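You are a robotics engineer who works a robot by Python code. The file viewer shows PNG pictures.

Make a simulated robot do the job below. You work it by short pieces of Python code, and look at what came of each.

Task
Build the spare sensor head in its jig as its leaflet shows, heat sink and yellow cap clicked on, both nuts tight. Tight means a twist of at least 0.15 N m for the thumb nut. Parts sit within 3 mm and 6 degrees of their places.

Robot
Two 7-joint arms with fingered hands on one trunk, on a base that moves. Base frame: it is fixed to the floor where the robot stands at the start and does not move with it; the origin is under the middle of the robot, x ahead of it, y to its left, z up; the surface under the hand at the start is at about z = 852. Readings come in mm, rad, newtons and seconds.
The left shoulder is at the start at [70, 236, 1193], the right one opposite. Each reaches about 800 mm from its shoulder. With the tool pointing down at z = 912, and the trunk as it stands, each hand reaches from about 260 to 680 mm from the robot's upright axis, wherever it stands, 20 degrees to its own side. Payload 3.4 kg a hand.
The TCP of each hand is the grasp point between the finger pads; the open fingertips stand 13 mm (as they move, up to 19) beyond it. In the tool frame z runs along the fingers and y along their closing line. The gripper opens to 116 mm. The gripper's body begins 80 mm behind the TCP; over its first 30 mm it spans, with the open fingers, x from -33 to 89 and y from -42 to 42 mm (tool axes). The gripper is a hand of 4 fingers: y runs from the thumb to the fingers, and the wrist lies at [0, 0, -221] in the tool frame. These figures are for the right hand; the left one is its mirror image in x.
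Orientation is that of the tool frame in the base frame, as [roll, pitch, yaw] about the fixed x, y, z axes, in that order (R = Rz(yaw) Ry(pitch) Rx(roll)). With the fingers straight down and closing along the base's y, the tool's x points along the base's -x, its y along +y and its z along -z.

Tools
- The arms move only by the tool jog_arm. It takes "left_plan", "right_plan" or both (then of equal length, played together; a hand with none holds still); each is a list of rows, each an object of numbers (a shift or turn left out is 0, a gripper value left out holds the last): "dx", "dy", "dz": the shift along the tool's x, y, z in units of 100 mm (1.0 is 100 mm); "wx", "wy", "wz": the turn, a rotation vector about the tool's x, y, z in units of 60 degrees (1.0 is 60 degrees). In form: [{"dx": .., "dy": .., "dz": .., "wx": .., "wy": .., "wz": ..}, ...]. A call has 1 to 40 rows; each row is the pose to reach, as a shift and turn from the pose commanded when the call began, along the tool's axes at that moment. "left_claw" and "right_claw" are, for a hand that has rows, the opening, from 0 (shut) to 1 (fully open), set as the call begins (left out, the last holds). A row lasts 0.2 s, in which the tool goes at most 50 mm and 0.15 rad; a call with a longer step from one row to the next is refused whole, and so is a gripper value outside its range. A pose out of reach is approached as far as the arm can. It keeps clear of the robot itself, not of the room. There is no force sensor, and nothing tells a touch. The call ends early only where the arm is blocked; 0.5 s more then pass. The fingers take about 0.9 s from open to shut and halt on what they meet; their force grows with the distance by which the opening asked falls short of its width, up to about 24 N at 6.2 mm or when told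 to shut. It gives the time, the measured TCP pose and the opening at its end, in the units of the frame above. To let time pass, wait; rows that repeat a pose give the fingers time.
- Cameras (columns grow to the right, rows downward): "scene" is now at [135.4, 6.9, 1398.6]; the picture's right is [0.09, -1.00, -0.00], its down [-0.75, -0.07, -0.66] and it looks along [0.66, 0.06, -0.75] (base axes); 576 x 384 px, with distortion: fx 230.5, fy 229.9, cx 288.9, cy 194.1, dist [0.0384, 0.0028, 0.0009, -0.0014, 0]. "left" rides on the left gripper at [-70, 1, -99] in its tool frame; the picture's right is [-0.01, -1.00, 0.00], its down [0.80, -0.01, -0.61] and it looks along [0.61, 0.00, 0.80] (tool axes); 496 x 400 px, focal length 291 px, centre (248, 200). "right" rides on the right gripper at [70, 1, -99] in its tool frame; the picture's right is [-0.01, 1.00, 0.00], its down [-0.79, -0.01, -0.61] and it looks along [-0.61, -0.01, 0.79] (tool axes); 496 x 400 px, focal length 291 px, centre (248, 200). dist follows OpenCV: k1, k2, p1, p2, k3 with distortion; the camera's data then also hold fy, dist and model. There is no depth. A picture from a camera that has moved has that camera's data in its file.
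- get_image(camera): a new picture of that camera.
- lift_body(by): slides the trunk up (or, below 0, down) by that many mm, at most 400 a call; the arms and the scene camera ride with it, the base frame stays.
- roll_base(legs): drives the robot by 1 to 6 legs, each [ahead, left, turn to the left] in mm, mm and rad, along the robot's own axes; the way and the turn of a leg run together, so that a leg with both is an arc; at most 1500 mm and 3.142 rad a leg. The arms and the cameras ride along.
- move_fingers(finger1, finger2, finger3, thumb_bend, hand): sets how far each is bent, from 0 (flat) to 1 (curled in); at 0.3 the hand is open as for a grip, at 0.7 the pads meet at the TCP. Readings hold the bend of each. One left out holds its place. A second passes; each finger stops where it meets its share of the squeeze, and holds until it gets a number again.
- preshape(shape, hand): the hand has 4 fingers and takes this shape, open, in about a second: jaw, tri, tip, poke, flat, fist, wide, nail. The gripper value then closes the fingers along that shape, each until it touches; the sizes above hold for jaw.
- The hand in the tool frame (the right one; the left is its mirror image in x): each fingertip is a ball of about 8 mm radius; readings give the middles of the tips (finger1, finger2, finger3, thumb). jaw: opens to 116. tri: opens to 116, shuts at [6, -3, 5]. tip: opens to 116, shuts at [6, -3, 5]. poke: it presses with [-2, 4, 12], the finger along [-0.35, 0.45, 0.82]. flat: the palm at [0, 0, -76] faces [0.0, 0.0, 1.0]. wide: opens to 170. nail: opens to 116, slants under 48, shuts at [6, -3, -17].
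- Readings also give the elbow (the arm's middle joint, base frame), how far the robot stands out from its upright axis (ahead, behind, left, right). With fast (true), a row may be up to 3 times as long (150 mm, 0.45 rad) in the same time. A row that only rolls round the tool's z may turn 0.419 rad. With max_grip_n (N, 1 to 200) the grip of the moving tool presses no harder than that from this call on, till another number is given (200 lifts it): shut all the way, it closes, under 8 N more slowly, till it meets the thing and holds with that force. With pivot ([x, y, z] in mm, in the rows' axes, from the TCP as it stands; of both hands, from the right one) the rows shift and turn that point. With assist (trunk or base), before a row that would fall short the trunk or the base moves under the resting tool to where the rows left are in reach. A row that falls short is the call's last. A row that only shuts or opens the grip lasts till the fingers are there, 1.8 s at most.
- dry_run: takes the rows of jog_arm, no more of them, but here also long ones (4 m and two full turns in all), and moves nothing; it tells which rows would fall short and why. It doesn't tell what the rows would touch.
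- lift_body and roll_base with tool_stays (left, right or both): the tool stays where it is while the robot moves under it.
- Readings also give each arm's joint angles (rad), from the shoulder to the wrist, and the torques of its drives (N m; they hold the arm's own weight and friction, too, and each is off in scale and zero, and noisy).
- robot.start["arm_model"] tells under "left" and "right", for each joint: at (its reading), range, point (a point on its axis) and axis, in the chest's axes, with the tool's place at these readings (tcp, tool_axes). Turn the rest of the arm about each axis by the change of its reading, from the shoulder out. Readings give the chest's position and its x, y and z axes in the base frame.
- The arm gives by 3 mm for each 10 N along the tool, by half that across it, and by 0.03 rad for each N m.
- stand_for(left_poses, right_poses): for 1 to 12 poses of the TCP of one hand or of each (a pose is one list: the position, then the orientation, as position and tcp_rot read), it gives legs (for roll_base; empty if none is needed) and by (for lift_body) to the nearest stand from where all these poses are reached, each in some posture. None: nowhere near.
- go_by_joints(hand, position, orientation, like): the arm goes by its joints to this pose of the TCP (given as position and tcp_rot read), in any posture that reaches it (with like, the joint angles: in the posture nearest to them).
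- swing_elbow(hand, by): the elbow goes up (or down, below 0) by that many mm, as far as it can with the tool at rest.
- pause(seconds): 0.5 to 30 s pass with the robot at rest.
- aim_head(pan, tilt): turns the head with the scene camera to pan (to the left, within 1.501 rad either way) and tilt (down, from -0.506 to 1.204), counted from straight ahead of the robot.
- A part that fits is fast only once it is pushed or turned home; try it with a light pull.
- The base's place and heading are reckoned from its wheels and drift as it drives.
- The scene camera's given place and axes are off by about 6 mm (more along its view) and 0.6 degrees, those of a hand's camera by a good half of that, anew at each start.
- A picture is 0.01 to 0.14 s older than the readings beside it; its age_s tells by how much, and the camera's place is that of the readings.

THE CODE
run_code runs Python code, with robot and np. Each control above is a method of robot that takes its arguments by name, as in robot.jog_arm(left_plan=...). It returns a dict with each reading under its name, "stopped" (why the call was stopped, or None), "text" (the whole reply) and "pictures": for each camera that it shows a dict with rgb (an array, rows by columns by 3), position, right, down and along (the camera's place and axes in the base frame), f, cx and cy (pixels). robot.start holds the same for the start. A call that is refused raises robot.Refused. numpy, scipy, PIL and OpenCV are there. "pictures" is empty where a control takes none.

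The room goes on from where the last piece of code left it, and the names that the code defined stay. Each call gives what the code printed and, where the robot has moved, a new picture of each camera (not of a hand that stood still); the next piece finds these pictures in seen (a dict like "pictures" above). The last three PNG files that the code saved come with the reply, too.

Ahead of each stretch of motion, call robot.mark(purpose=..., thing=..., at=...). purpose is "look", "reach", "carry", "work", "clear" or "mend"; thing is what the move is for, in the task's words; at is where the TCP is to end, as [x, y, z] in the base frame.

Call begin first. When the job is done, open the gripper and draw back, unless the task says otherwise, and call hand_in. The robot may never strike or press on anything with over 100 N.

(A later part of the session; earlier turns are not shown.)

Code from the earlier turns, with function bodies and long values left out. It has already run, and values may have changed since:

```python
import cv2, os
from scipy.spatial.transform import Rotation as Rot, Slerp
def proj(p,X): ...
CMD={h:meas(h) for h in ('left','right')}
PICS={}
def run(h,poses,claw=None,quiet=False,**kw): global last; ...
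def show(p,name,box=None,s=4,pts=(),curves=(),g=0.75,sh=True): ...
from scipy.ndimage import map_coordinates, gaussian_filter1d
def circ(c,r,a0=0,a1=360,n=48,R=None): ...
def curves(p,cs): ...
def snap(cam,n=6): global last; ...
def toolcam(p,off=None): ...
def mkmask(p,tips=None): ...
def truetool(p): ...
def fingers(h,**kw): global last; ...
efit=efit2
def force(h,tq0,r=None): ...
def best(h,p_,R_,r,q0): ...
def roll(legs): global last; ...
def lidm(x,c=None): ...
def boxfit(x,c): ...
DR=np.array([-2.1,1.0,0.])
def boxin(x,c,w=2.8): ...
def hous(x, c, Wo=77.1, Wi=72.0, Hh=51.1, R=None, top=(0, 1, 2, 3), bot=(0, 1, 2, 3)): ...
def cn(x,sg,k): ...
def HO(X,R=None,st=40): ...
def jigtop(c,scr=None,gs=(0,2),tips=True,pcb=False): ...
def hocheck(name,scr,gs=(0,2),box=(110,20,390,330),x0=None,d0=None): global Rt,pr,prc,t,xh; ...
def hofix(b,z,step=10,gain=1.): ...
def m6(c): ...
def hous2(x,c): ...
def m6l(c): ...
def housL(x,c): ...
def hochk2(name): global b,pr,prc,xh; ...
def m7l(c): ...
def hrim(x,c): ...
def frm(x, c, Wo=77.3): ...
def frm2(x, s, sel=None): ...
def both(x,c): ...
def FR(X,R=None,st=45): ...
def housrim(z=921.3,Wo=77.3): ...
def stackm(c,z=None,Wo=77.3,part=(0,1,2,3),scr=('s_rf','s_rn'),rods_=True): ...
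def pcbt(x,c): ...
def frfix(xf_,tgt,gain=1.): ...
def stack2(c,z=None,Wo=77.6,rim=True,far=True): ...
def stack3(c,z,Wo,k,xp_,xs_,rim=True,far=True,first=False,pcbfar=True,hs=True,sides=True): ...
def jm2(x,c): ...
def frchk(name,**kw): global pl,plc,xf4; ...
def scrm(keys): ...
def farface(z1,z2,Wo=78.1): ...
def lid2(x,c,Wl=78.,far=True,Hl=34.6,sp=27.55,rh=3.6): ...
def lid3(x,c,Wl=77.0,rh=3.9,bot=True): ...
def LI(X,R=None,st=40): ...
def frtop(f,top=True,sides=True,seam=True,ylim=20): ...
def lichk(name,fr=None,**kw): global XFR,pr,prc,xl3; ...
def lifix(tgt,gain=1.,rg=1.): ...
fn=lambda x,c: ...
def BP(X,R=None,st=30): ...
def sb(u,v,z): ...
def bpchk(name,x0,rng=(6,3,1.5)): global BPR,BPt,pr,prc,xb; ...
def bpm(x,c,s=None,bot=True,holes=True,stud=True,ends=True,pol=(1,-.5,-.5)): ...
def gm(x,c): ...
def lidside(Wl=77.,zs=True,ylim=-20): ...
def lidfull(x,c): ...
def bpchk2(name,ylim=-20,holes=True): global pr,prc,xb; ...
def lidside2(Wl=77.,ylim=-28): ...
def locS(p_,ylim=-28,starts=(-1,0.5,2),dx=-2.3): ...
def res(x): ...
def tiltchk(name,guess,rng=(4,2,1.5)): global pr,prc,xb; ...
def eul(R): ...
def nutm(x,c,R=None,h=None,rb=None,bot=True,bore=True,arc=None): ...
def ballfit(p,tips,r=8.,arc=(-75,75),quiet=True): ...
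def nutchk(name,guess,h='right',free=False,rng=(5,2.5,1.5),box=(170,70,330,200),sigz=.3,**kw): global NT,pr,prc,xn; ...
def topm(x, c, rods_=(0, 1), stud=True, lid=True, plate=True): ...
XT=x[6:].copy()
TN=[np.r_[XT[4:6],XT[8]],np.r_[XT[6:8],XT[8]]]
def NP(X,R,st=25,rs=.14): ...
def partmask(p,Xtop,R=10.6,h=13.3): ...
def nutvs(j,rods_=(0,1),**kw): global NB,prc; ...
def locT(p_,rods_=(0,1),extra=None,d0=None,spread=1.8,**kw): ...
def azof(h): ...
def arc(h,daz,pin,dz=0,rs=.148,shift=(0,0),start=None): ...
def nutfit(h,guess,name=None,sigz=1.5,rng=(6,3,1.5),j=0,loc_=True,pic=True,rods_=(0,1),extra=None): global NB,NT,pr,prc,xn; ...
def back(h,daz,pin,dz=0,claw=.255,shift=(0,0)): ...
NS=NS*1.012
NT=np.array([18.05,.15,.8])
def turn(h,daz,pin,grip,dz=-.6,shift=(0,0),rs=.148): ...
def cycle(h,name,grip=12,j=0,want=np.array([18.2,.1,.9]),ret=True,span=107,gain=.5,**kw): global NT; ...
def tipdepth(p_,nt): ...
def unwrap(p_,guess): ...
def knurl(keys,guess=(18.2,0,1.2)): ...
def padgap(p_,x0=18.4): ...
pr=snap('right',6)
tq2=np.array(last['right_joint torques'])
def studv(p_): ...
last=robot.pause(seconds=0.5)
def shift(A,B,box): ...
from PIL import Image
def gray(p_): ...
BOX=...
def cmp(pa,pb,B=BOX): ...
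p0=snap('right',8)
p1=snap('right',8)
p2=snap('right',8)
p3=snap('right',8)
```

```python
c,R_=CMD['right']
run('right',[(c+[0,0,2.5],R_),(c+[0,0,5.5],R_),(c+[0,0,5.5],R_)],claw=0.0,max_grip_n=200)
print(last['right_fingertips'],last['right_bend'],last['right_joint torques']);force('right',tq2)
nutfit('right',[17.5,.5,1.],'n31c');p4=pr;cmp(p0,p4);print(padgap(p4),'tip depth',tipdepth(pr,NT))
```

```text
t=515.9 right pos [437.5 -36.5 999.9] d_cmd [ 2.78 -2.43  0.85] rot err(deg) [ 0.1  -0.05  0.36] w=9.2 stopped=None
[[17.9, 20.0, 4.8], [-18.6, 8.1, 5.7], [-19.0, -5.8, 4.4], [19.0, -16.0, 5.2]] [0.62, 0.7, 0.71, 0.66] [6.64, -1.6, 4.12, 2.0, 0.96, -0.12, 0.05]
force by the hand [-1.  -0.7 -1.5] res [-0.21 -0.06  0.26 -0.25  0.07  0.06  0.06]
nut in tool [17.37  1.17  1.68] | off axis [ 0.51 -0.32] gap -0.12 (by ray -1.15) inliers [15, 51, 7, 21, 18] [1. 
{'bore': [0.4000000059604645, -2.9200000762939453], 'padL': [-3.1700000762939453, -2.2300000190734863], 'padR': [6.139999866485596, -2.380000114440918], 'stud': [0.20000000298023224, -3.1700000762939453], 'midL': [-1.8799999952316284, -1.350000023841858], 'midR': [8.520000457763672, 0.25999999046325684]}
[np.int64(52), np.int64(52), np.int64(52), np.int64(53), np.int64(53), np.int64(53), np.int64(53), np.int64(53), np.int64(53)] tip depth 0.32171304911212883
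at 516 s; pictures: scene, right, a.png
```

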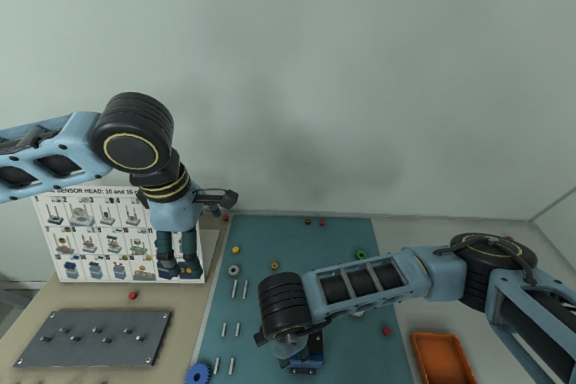

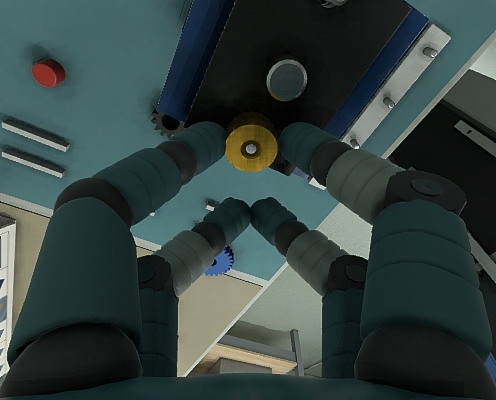

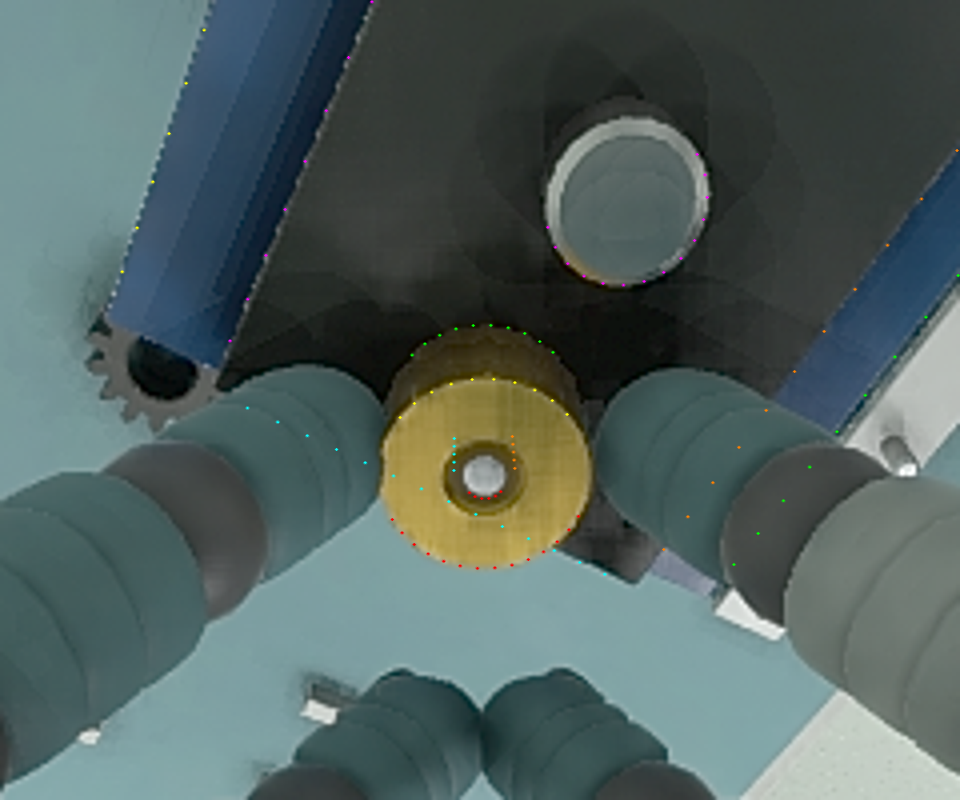

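```python
p5=snap('right',8);cmp(p4,p5);print(padgap(p5))
def toptex(p_,nt,n=160,rr=9.6):
    q=toolcam(p_);g=np.linspace(-rr,rr,n);U,V=np.meshgrid(g,g)
    P3=np.c_[nt[0]+U.ravel(),nt[1]+V.ravel(),np.full(U.size,nt[2])];uv=proj(q,P3)
    a=p_['rgb'].astype(float);img=a[...,0]+a[...,1]
    T=map_coordinates(img,[uv[:,1],uv[:,0]],order=3).reshape(n,n);r=np.hypot(U,V)
    m=((r>5.2)&(r<9)&(np.abs(V)<7.3)).astype(np.float32)
    T=T.astype(np.float32);lo=cv2.GaussianBlur(T*m,(0,0),10)/np.maximum(cv2.GaussianBlur(m,(0,0),10),1e-3)
    return (T/lo-1)*m,m
def fitnut(p_,guess):
    q=toolcam(p_);s=1
    return efit(lambda x,c:[(circ(x,NS[0],a0,a0+110,14),0) for a0 in(-55,125)],guess,[p_],(4,2,1.5),sig=[2,2,.5],camfn=lambda x,i:q,quiet=True)
def nutrot(pa,na,pb,nb,rng=(-180,180)):
    A,ma=toptex(pa,na);B,mb=toptex(pb,nb);n=len(A);best_=[]
    for a in np.arange(rng[0],rng[1],.5):
        M=cv2.getRotationMatrix2D(((n-1)/2,(n-1)/2),-a,1);Ar=cv2.warpAffine(A,M,(n,n));mr=cv2.warpAffine(ma,M,(n,n))*mb>.99
        best_.append((np.corrcoef(Ar[mr],B[mr])[0,1],a))
    best_.sort(reverse=True);c,a=best_[0];oth=[b for b in best_ if abs((b[1]-a+180)%360-180)>8][:1]
    # a: turn about the tool's z in the tool frame; the tool's z points down, so + is clockwise seen from above
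    ya=np.degrees(Rot.from_matrix(pb['R']@pa['R'].T).as_rotvec()[2])
    return dict(corr=round(c,2),in_tool=a,hand_cw=round(-ya,1),nut_cw=round(a-ya,1),next=np.round(oth,2).tolist())
ks_=['r_n25b','r_n26a','r_n26b','r_n27a','r_n27b','r_n28a','r_n28b','r_n29d','r_n30o','r_n30c','r_n31c']
NTS={k:fitnut(PICS[k],[18.2,.3,1.6]) for k in ks_}
for a,b in zip(ks_[:-1],ks_[1:]): print(a,b,NTS[b].round(1),nutrot(PICS[a],NTS[a],PICS[b],NTS[b]))
Image.fromarray(np.clip(np.hstack([toptex(PICS[k],NTS[k])[0] for k in ks_])*1200+128,0,255).astype(np.uint8)).save('a.png')
```

```text
{'bore': [-0.009999999776482582, -0.0], 'padL': [0.019999999552965164, -0.009999999776482582], 'padR': [-0.009999999776482582, -0.009999999776482582], 'stud': [-0.0, 0.0], 'midL': [0.009999999776482582, -0.0], 'midR': [0.0, 0.0]}
[np.int64(52), np.int64(52), np.int64(52), np.int64(53), np.int64(53), np.int64(53), np.int64(53), np.int64(53), np.int64(53)]
r_n25b r_n26a [18.2  0.4  0.4] {'corr': np.float64(0.19), 'in_tool': np.float64(0.5), 'hand_cw': np.float64(107.3), 'nut_cw': np.float64(107.8), 'next': [[0.18, 96.0]]}
r_n26a r_n26b [17.8 -0.5  0.7] {'corr': np.float64(0.19), 'in_tool': np.float64(-1.5), 'hand_cw': np.float64(-107.2), 'nut_cw': np.float64(-108.7), 'next': [[0.16, -122.0]]}
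r_n26b r_n27a [17.8  0.4  0.7] {'corr': np.float64(0.18), 'in_tool': np.float64(-1.5), 'hand_cw': np.float64(107.1), 'nut_cw': np.float64(105.6), 'next': [[0.14, -178.5]]}
r_n27a r_n27b [18.2 -0.3  0.8] {'corr': np.float64(0.17), 'in_tool': np.float64(0.5), 'hand_cw': np.float64(-107.0), 'nut_cw': np.float64(-106.5), 'next': [[0.1, 12.5]]}
r_n27b r_n28a [20.7 -0.   1.5] {'corr': np.float64(0.13), 'in_tool': np.float64(117.5), 'hand_cw': np.float64(106.7), 'nut_cw': np.float64(224.2), 'next': [[0.12, -159.5]]}
r_n28a r_n28b [19.   0.7  1.6] {'corr': np.float64(0.2), 'in_tool': np.float64(-129.5), 'hand_cw': np.float64(-106.7), 'nut_cw': np.float64(-236.2), 'next': [[0.19, 136.0]]}
r_n28b r_n29d [17.7  1.   1.5] {'corr': np.float64(0.54), 'in_tool': np.float64(-0.5), 'hand_cw': np.float64(0.1), 'nut_cw': np.float64(-0.4), 'next': [[0.4, 9.5]]}
r_n29d r_n30o [17.6  0.5  2. ] {'corr': np.float64(0.24), 'in_tool': np.float64(-42.5), 'hand_cw': np.float64(26.8), 'nut_cw': np.float64(-15.7), 'next': [[0.24, 1.5]]}
r_n30o r_n30c [17.1  1.   2. ] {'corr': np.float64(0.43), 'in_tool': np.float64(-3.5), 'hand_cw': np.float64(-0.1), 'nut_cw': np.float64(-3.6), 'next': [[0.26, 5.0]]}
r_n30c r_n31c [17.6  1.2  1.4] {'corr': np.float64(0.53), 'in_tool': np.float64(-1.0), 'hand_cw': np.float64(-0.2), 'nut_cw': np.float64(-1.2), 'next': [[0.19, 7.5]]}
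at 516 s; pictures: a.png
```

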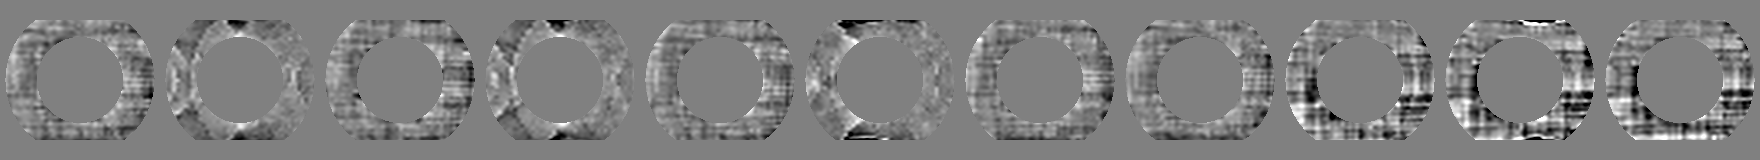

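```python
run('right',[CMD['right']]*3,claw=0.0,max_grip_n=200)
print(last['right_fingertips'],last['right_bend'],last['right_joint torques']);force('right',tq2)
nutfit('right',NT,'n31d');p4=pr;cmp(p0,p4);print(padgap(p4))
```

```text
t=516.8 right pos [439.6 -37.7 998.2] d_cmd [ 4.88 -3.63 -0.85] rot err(deg) [0.19 0.01 0.24] w=10.4 stopped=None
[[19.4, 17.5, 3.9], [-19.2, 6.5, 3.9], [-18.4, -4.1, 2.5], [19.2, -13.4, 4.4]] [0.64, 0.71, 0.72, 0.65] [7.16, -1.51, 4.42, 2.33, 0.82, -0.24, 0.08]
force by the hand [-0.5 -0.5 -0.2] res [-0.05  0.14  0.09 -0.01  0.04 -0.04  0.08]
nut in tool [16.85  1.75  0.91] | off axis [0.24 0.17] gap -0.27 (by ray -0.24) inliers [47, 47, 7, 16, 20] [-0.
{'bore': [1.840000033378601, -0.9100000262260437], 'padL': [1.4299999475479126, -1.309999942779541], 'padR': [2.430000066757202, -0.009999999776482582], 'stud': [1.8600000143051147, -1.0], 'midL': [0.46000000834465027, -0.550000011920929], 'midR': [3.5199999809265137, 0.7900000214576721]}
[np.int64(40), np.int64(39), np.int64(40), np.int64(41), np.int64(41), np.int64(41), np.int64(41), np.int64(42), np.int64(43)]
at 517 s; pictures: scene, a.png
```

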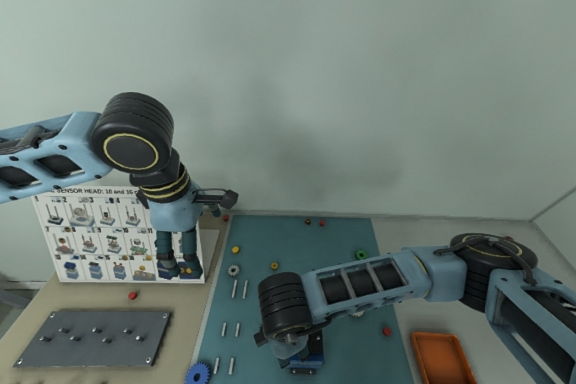

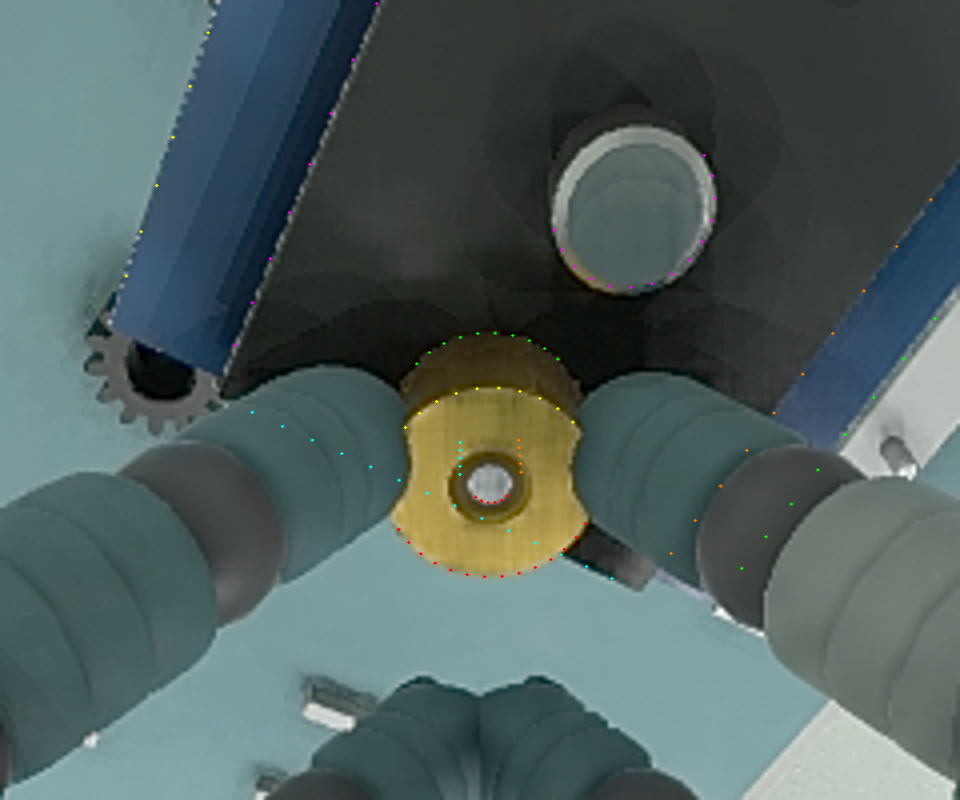

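```python
c,R_=CMD['right'];tq3=np.array(last['right_joint torques'])
run('right',[(c+[0,0,-4],R_),(c+[0,0,-8],R_)])
force('right',tq3);force('right',tq2);print(last['right_fingertips'],last['right_joint torques'])
n0=NT.copy();nutfit('right',n0-[0,0,1.],'n31p',loc_=False);p6=pr;cmp(p4,p6);print(padgap(pr),'moved',NT-n0)
```

```text
t=517.6 right pos [438.9 -35.8 996.4] d_cmd [ 4.18 -1.73  5.35] rot err(deg) [-0.12 -0.37  0.24] w=11.0 stopped=None
force by the hand [ -2.3   2.8 -15.5] res [ 0.2   0.34  0.    0.    0.12 -0.16 -0.01]
force by the hand [ -2.9   2.3 -15.7] res [ 0.15  0.47  0.09 -0.    0.16 -0.2   0.08]
[[19.7, 17.0, 3.0], [-19.2, 6.5, 3.9], [-18.4, -4.1, 2.5], [18.8, -12.8, 3.4]] [4.08, -0.53, 0.37, 0.52, 1.21, -0.89, 0.06]
nut in tool [16.83  1.68 -0.58]
{'bore': [-0.15000000596046448, 1.5800000429153442], 'padL': [-0.27000001072883606, 0.3499999940395355], 'padR': [0.5799999833106995, 0.8399999737739563], 'stud': [0.3100000023841858, 1.2100000381469727], 'midL': [-0.3400000035762787, 0.23999999463558197], 'midR': [0.6600000262260437, 0.5899999737739563]}
[np.int64(43), np.int64(43), np.int64(43), np.int64(43), np.int64(43), np.int64(43), np.int64(43), np.int64(43), np.int64(44)] moved [-0.02 -0.07 -1.49]
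at 518 s; pictures: scene, a.png
```

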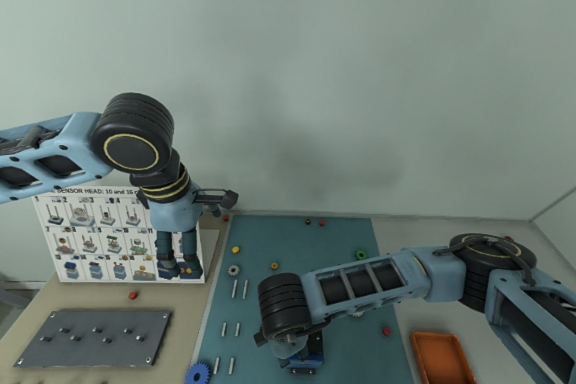

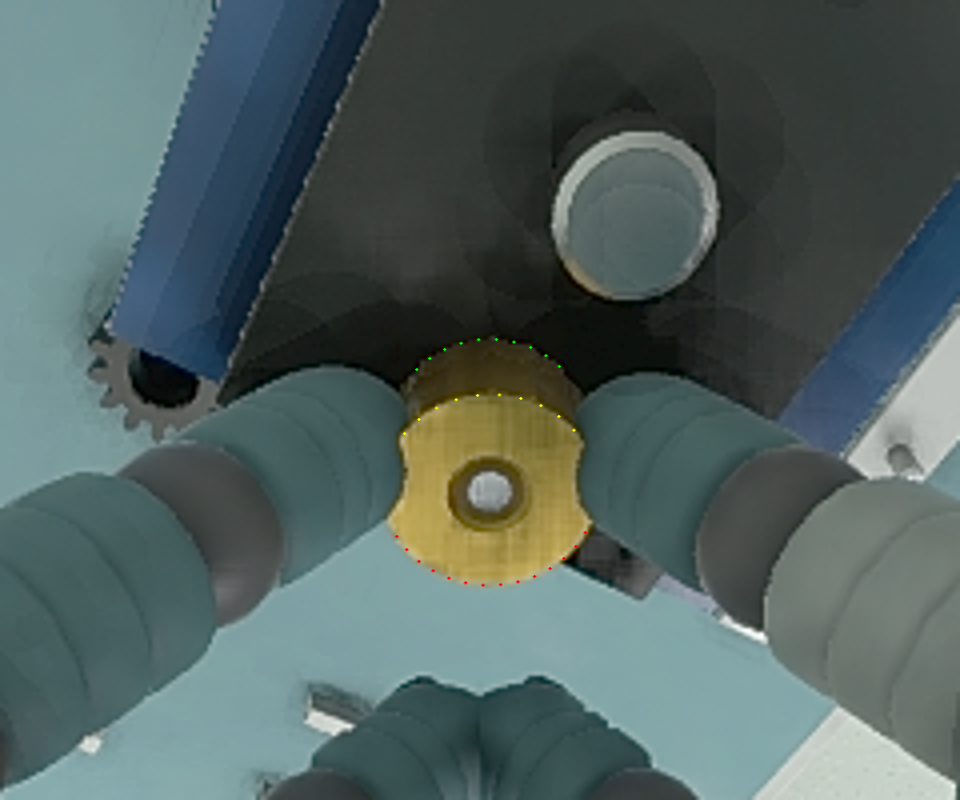

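```python
c,R_=CMD['right']
run('right',[(c+[0,0,3.5],R_),(c+[0,0,7],R_)])
force('right',tq3);print(last['right_fingertips'],last['right_joint torques'])
nutfit('right',n0-[0,0,.6],'n31u',loc_=False);p7=pr;cmp(p4,p7);print(padgap(pr),'moved',NT-n0)
```

```text
t=518.2 right pos [438.3 -36.8 998.1] d_cmd [ 3.58 -2.73  0.05] rot err(deg) [-0.06 -0.01  0.3 ] w=11.0 stopped=None
force by the hand [-0.4  0.5 -2.1] res [-0.13  0.46  0.2   0.11  0.04 -0.12 -0.02]
[[19.7, 17.0, 3.0], [-19.2, 6.5, 3.9], [-18.4, -4.1, 2.5], [19.0, -14.0, 4.2]] [6.54, -1.04, 4.08, 2.24, 0.91, -0.47, 0.06]
nut in tool [16.79  1.61  0.08]
{'bore': [-0.23999999463558197, 0.9700000286102295], 'padL': [-0.23000000417232513, 0.2800000011920929], 'padR': [-0.14000000059604645, 0.6899999976158142], 'stud': [-0.10999999940395355, 0.7400000095367432], 'midL': [-0.6100000143051147, 0.3100000023841858], 'midR': [0.5299999713897705, 0.5600000023841858]}
[np.int64(41), np.int64(41), np.int64(41), np.int64(41), np.int64(41), np.int64(41), np.int64(42), np.int64(42), np.int64(43)] moved [-0.06 -0.14 -0.84]
at 518 s; pictures: scene, a.png
```

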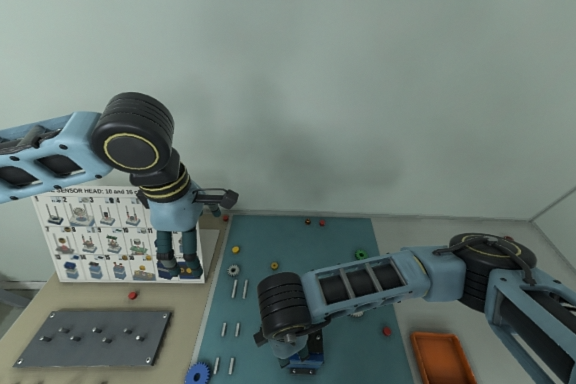

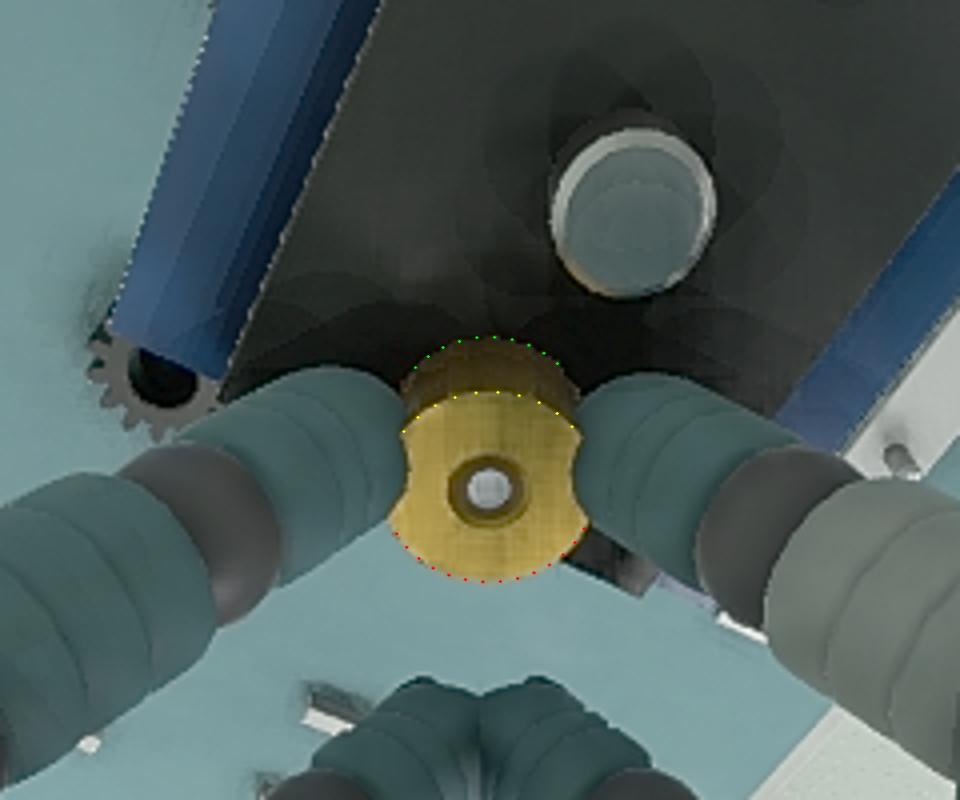

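```python
robot.mark(purpose='work',thing='thumb nut',at=[444,-33,1000])
c,R_=CMD['right'];tq4=np.array(last['right_joint torques'])
sh=(R_@np.array([-1.3,0,0]))[:2]
run('right',arc('right',-33,[NT[0],NT[1],4],dz=1.0,shift=sh))
force('right',tq4);print(last['right_fingertips'],last['right_joint torques'],last['right_joint angles'])
nutfit('right',[17.6,1.2,.8],'n32');p8=pr;print(padgap(pr),'tip depth',tipdepth(pr,NT))
```

```text
t=519.6 right pos [ 445.6  -34.7 1001.8] d_cmd [ 2.05 -3.09  2.75] rot err(deg) [-0.16  0.27  0.12] w=1.2 stopped=None
force by the hand [ 3.8  4.2 -5.1] res [ 0.24 -0.54 -0.7   0.34 -0.3   0.17 -0.07]
[[19.0, 6.3, 2.4], [-19.4, 6.7, 5.2], [-18.9, -4.7, 4.6], [19.1, -4.1, 2.0]] [7.27, -1.38, 3.77, 0.95, -0.43, -0.94, 0.06] [0.967, 0.243, -1.616, 2.08, -2.175, 1.689, 1.868]
nut in tool [18.4   1.2   0.05] | off axis [-0.98 -1.9 ] gap 1.18 (by ray -2.49) inliers [12, 21, 3, 10, 15] [ 0.
Traceback (most recent call last):
  File "code292", line 7, in <module>
    nutfit('right',[17.6,1.2,.8],'n32');p8=pr;print(padgap(pr),'tip depth',tipdepth(pr,NT))
                                                    ~~~~~~^^^^
  File "code275", line 6, in padgap
    pf=yl[r_,215:285];m=pf>.35*pf[25:45].max();xs_=np.where(m)[0];out.append(xs_.max()-xs_.min()+1)
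                                                                             ~~~~~~~^^
ValueError: zero-size array to reduction operation maximum which has no identity
at 520 s; pictures: scene, right, a.png
```

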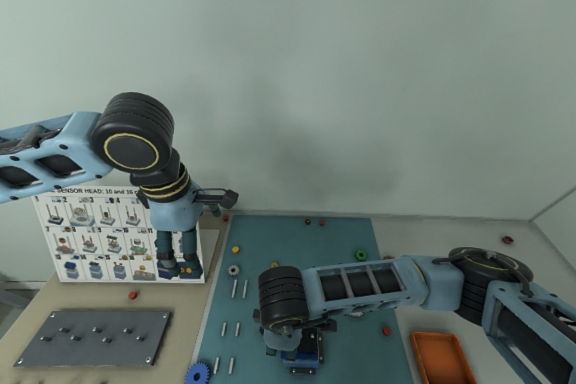

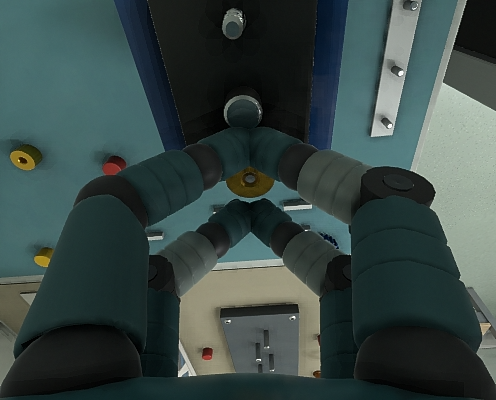

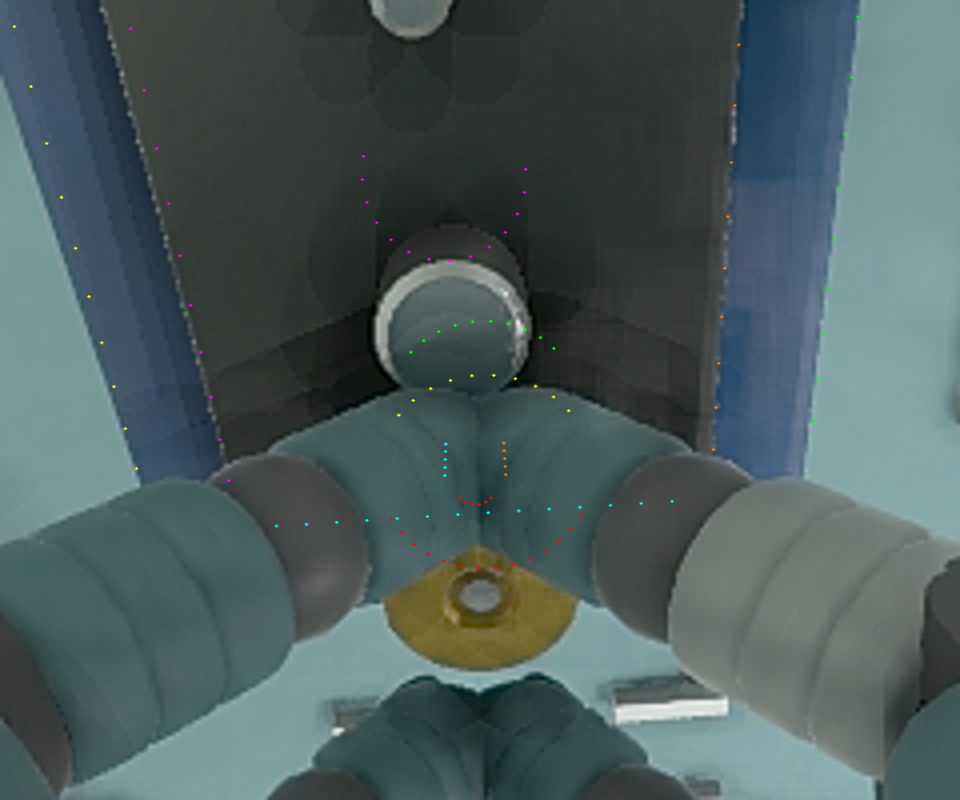

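```python
qs=snap('scene',8);show(qs,'c.png',(250,300,360,384),9)
p8=PICS['r_n32'];q=toolcam(p8)
x=efit(lambda x,c:[(circ(x,NS[0],110,250,20),0),(circ(x,4.0,100,260,8),0)],[4,.5,0],[p8],(6,3,1.5),sig=[4,3,.7],camfn=lambda x,i:q,quiet=True);print('nut in tool',x)
p8['delta']=np.r_[DR+[0,0,2.],0,0,0];t,Rt=truetool(p8);print('nut top',t+Rt@x,'T0',TN[0])
show(p8,'a.png',(0,0,496,300),2,g=.6,curves=curves(q,[(circ(x,NS[0],110,250,20),0)]))
```

```text
nut in tool [ 3.52 -0.35 -0.03]
nut top [ 443.63  -37.09 1003.29] T0 [443.93 -51.1  997.9 ]
at 520 s; pictures: c.png, a.png
```

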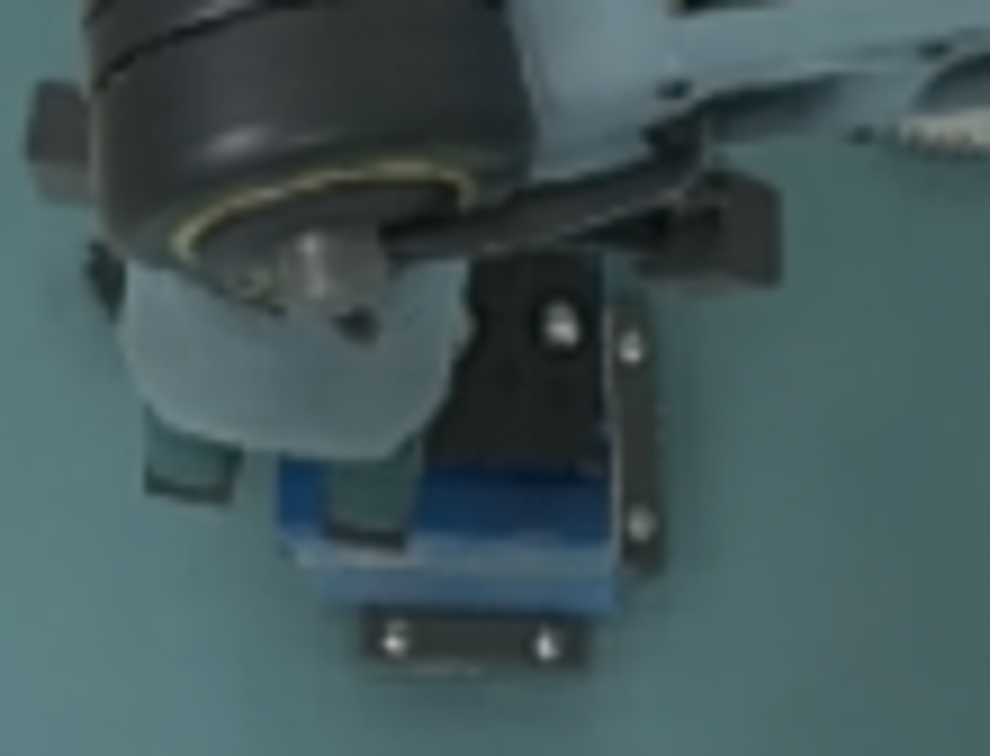

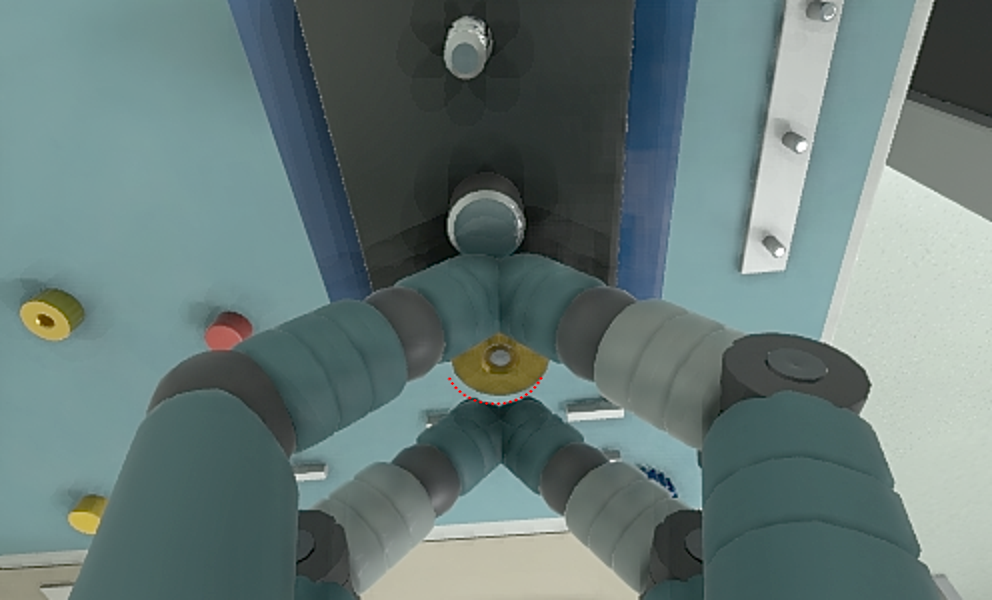

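```python
robot.mark(purpose='mend',thing='sensor head',at=[445,-47,1002])
c,R_=CMD['right']
run('right',[(c+np.array([.3,-12.5,1.5])*s,R_) for s in(.15,.35,.55,.75,.9,1)])
force('right',tq4)
pr=PICS['r_n33']=snap('right',8);pr['key']='R';mkmask(pr);q=toolcam(pr)
x=efit(lambda x,c:[(circ(x,NS[0],115,245,20),(1,.3,-1.3))],[5.5,0,0],[pr],(3,2,1.5),sig=[4,3,.3],camfn=lambda x,i:q,quiet=True);print('nut in tool',x)
partmask(pr,x);prc=locT(pr,(1,));t,Rt=truetool(pr);print('nut top',t+Rt@x,'T0',TN[0])
show(prc,'a.png',(100,0,440,230),3,g=.6,curves=curves(prc,topm(XT,prc,(1,)))+curves(q,[(circ(x,NS[0],110,250,20),0)]))
qs=snap('scene',8);show(qs,'c.png',(250,300,360,384),9)
```

```text
t=521.3 right pos [ 446.   -48.1 1000.7] d_cmd [ 2.15 -3.99  0.15] rot err(deg) [-0.16  0.33  0.07] w=0.1 stopped=None
force by the hand [ 2.5  2.1 -0. ] res [ 0.06 -0.1  -0.44  0.47 -0.26  0.05 -0.09]
nut in tool [5.5 0.  0. ]
inliers [35, 35, 13, 33, 36] [-1.42 -1.05  2.2 ] [0.12 0.21 0.11]
nut top [ 444.53  -54.29 1001.95] T0 [443.93 -51.1  997.9 ]
at 521 s; pictures: scene, right, a.png, c.png
```

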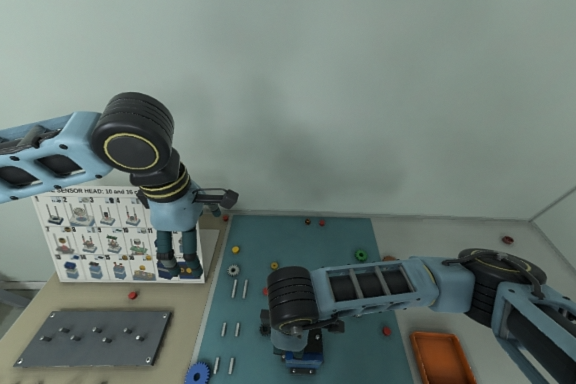

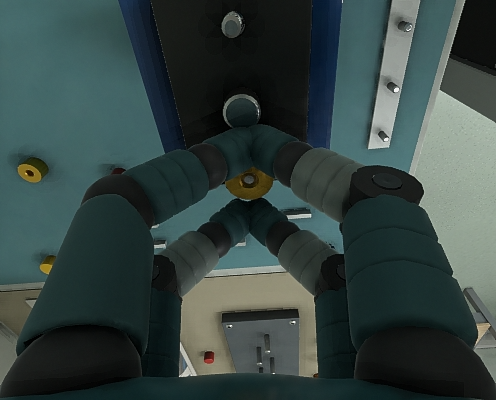

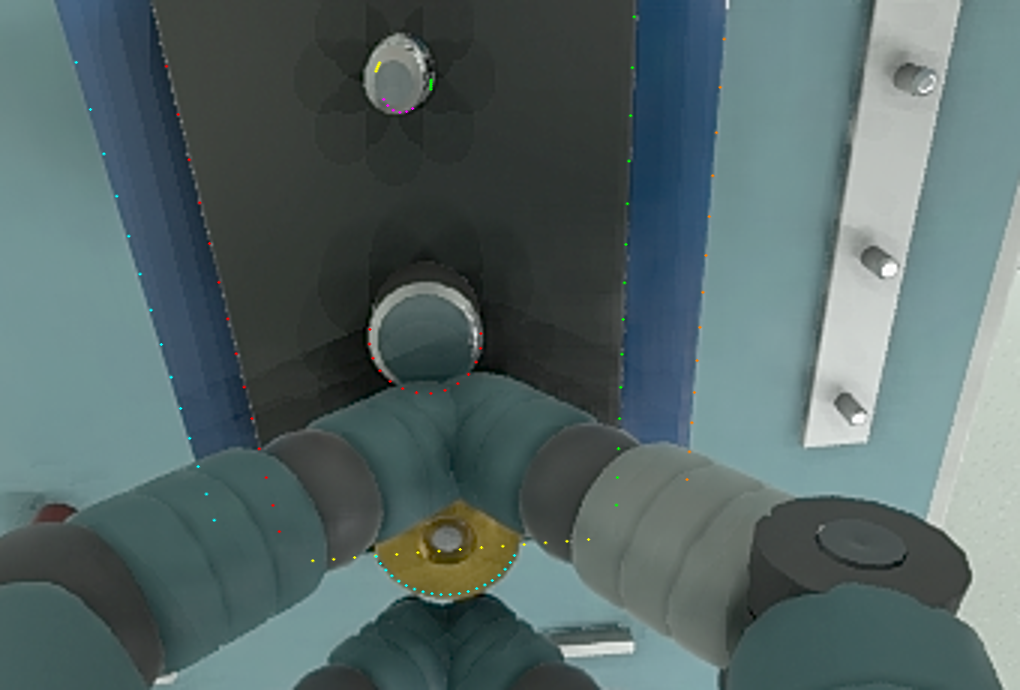

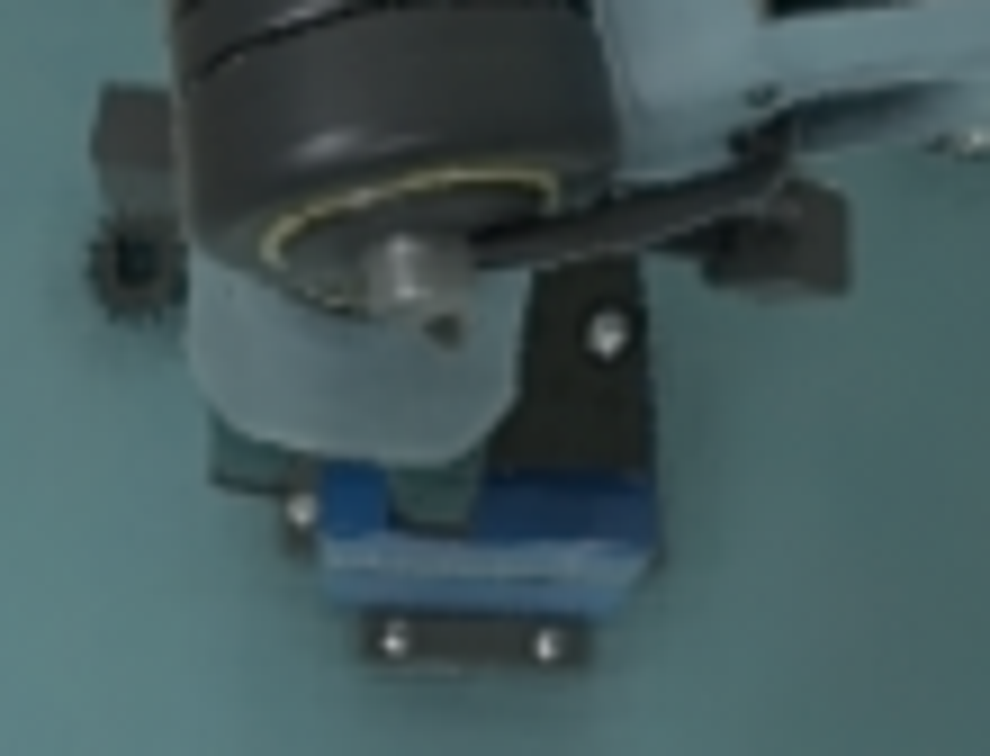

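```python
c,R_=CMD['right']
tg=c+R_@np.array([5.2-18.6,0,0])+[0,0,2.0]
run('right',[(c+[0,0,1.],R_),(c+[0,0,2.],R_),(c+[0,0,2.],R_),((c+tg)/2+[0,0,1],R_),(tg,R_)],claw=0.25)
nutfit('right',[18.6,0,3.],'n34');print('tip depth',tipdepth(pr,NT),pr['delta'],last['right_fingertips'])
qs=snap('scene',8);show(qs,'c.png',(250,300,360,384),9)
```

```text
t=522.7 right pos [ 447.8  -32.  1001.8] d_cmd [ 3.25 -1.28 -0.75] rot err(deg) [-0.27  0.33  0.07] w=30.0 stopped=None
nut in tool [18.19 -0.06  4.49] | off axis [ 0.51 -0.48] gap 0.60 (by ray -0.32) inliers [34, 35, 0, 30, 39] [-0.
tip depth 0.5883199511970737 [-0.6  -1.29  1.74  0.    0.01  0.  ] [[19.6, 23.5, 4.1], [-18.2, 21.6, 5.0], [-19.4, -23.5, 4.8], [18.7, -23.2, 5.4]]
at 523 s; pictures: scene, right, a.png, c.png
```

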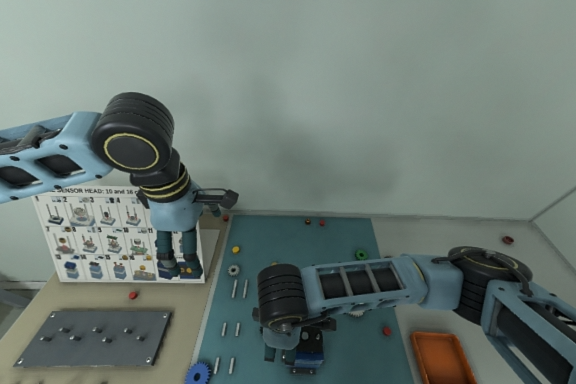

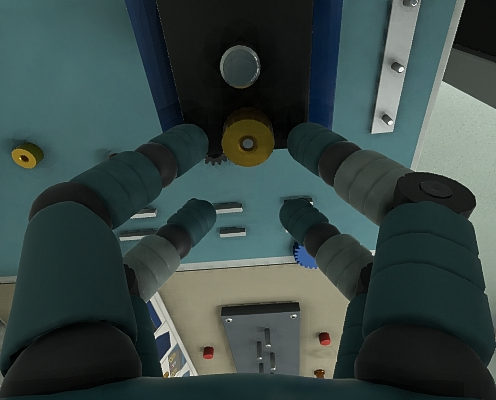

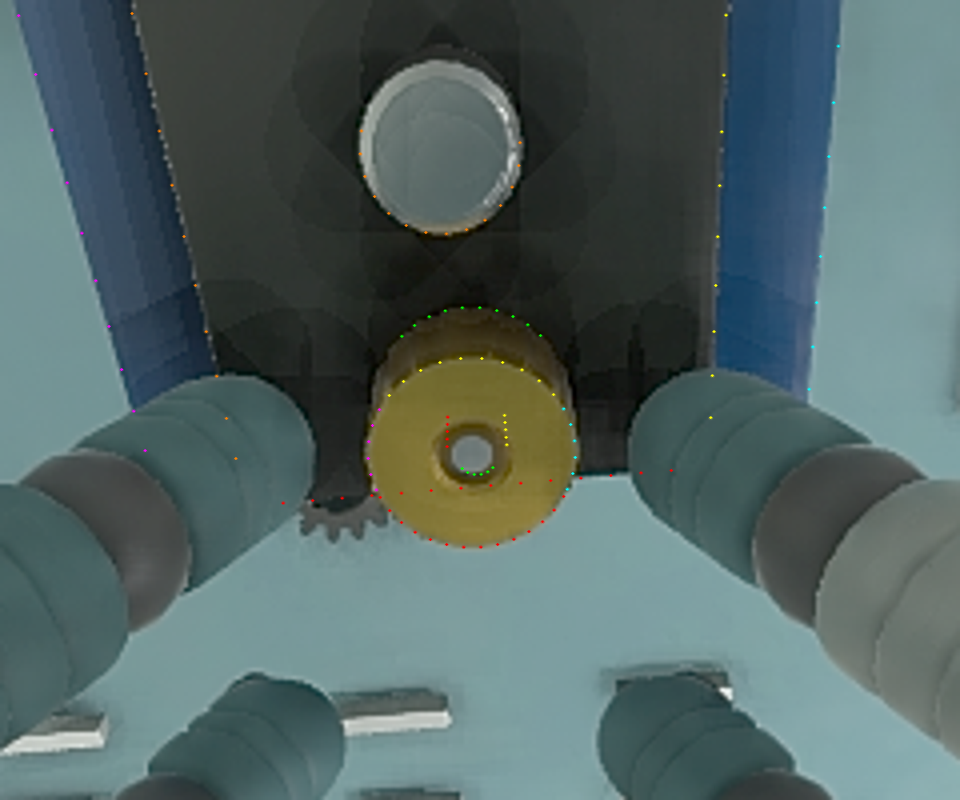

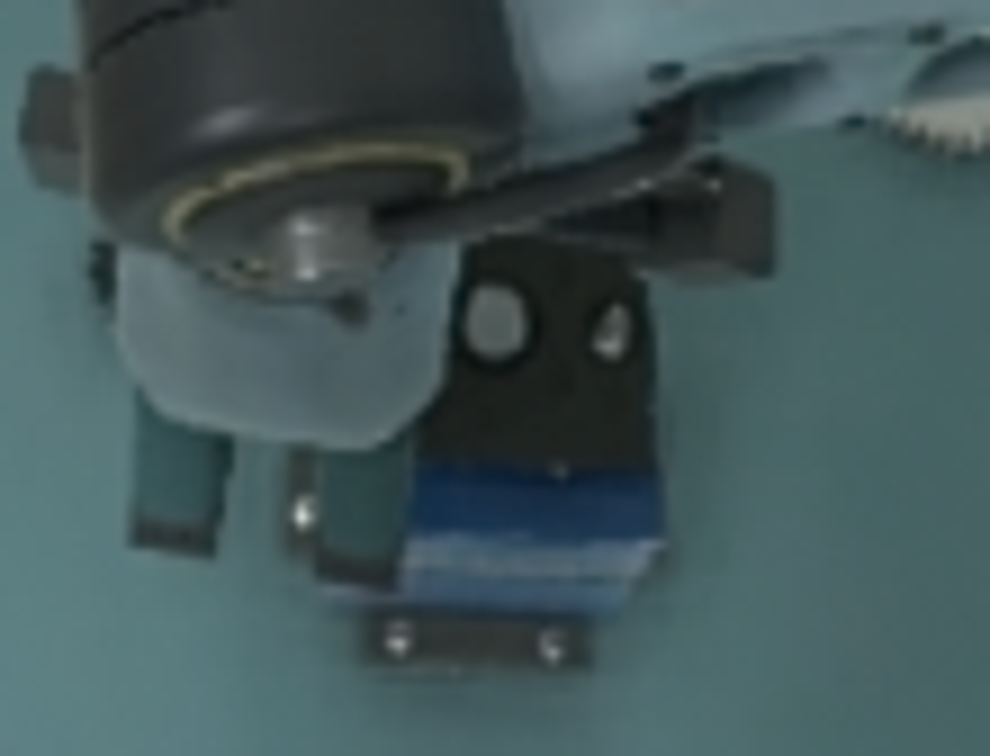

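```python
robot.mark(purpose='work',thing='thumb nut',at=[447,-32,1001])
c,R_=CMD['right'];tq5=np.array(last['right_joint torques'])
n_open=NT.copy();tg=c+R_@np.array([-.15,0,0])+[0,0,-.8]
run('right',[(tg,R_)]*7,claw=0.0,max_grip_n=200)
print(last['right_fingertips'],last['right_bend']);force('right',tq5)
nutfit('right',[18.3,0,3.],'n35');p9=pr;print(padgap(pr))
```

```text
t=524.9 right pos [ 445.9  -32.6 1004.8] d_cmd [ 1.34 -2.03  3.05] rot err(deg) [-0.39  0.23  0.18] w=10.2 stopped=None
[[19.0, 10.3, 2.0], [-18.6, 3.4, 3.7], [-18.5, -6.4, 3.1], [18.1, -9.2, 1.7]] [0.7, 0.72, 0.71, 0.66]
force by the hand [ 0.4  0.2 -5.7] res [ 0.1  -0.08 -0.08 -0.04  0.01  0.01  0.04]
nut in tool [17.98 -0.07  7.7 ] | off axis [ 0.55 -0.21] gap -0.17 (by ray -0.56) inliers [45, 47, 45, 34, 45] [-1
[np.int64(8), np.int64(8), np.int64(8), np.int64(8), np.int64(10), np.int64(10), np.int64(10), np.int64(10), np.int64(10)]
at 525 s; pictures: scene, right, a.png
```

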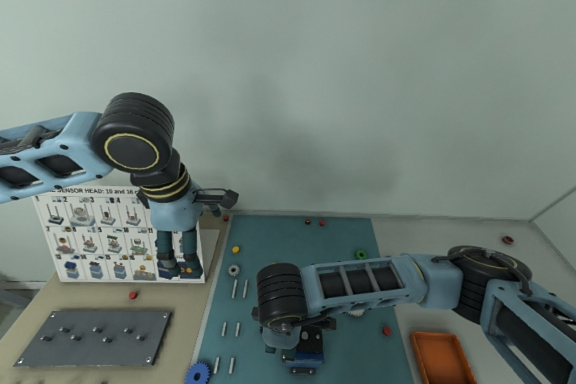

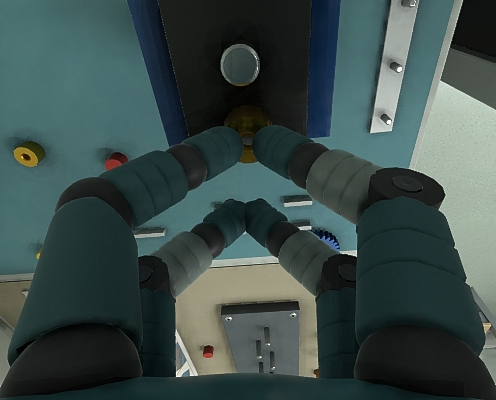

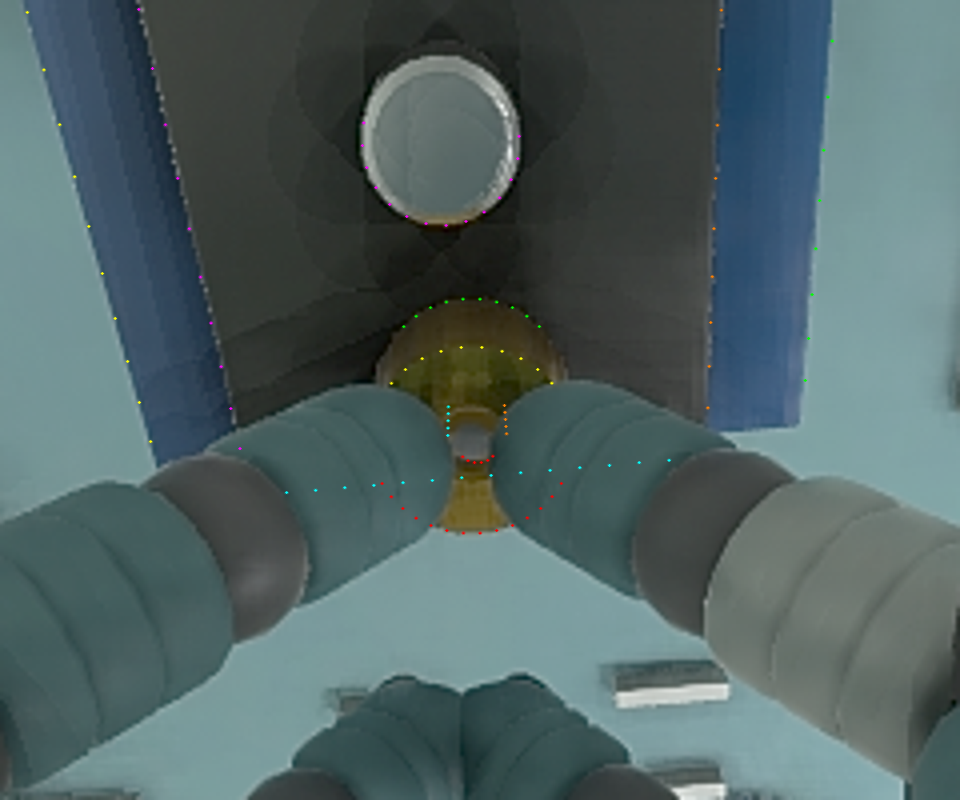

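```python
c,R_=CMD['right']
run('right',[(c+np.array([.3,-.8,-6])*s,R_) for s in(.35,.7,1)])
print(last['right_fingertips'],last['right_bend'],last['right_joint torques']);force('right',tq5)
nutfit('right',[18.,0,6.5],'n36');p10=pr
B2=dict(nut2=(5,135,55,175),redcap=(100,148,130,168),rail=(368,20,410,135),stud=(215,38,268,92),keys=(280,192,320,210))
cmp(p9,p10,B2)
```

```text
t=525.7 right pos [ 445.9  -32.6 1004.6] d_cmd [ 1.04 -1.23  8.85] rot err(deg) [-0.39  0.17  0.07] w=9.9 stopped=None
[[19.0, 10.3, 2.0], [-18.6, 3.4, 3.7], [-18.5, -6.4, 3.1], [18.1, -9.2, 1.7]] [0.7, 0.72, 0.71, 0.65] [4.28, 1.22, -0.42, -0.99, 0.19, -0.09, -0.03]
force by the hand [ -0.7   0.7 -17.6] res [ 0.22  0.31 -0.16  0.24  0.02 -0.14 -0.02]
nut in tool [17.93 -0.12  7.73] | off axis [ 0.57 -0.19] gap -0.28 (by ray -0.62) inliers [48, 48, 49, 39, 48] [-0
{'nut2': [0.3100000023841858, 0.3100000023841858], 'redcap': [0.10000000149011612, 0.25999999046325684], 'rail': [0.25999999046325684, 0.4699999988079071], 'stud': [-0.14000000059604645, 0.09000000357627869], 'keys': [0.27000001072883606, 0.4699999988079071]}
at 526 s; pictures: scene, a.png
```

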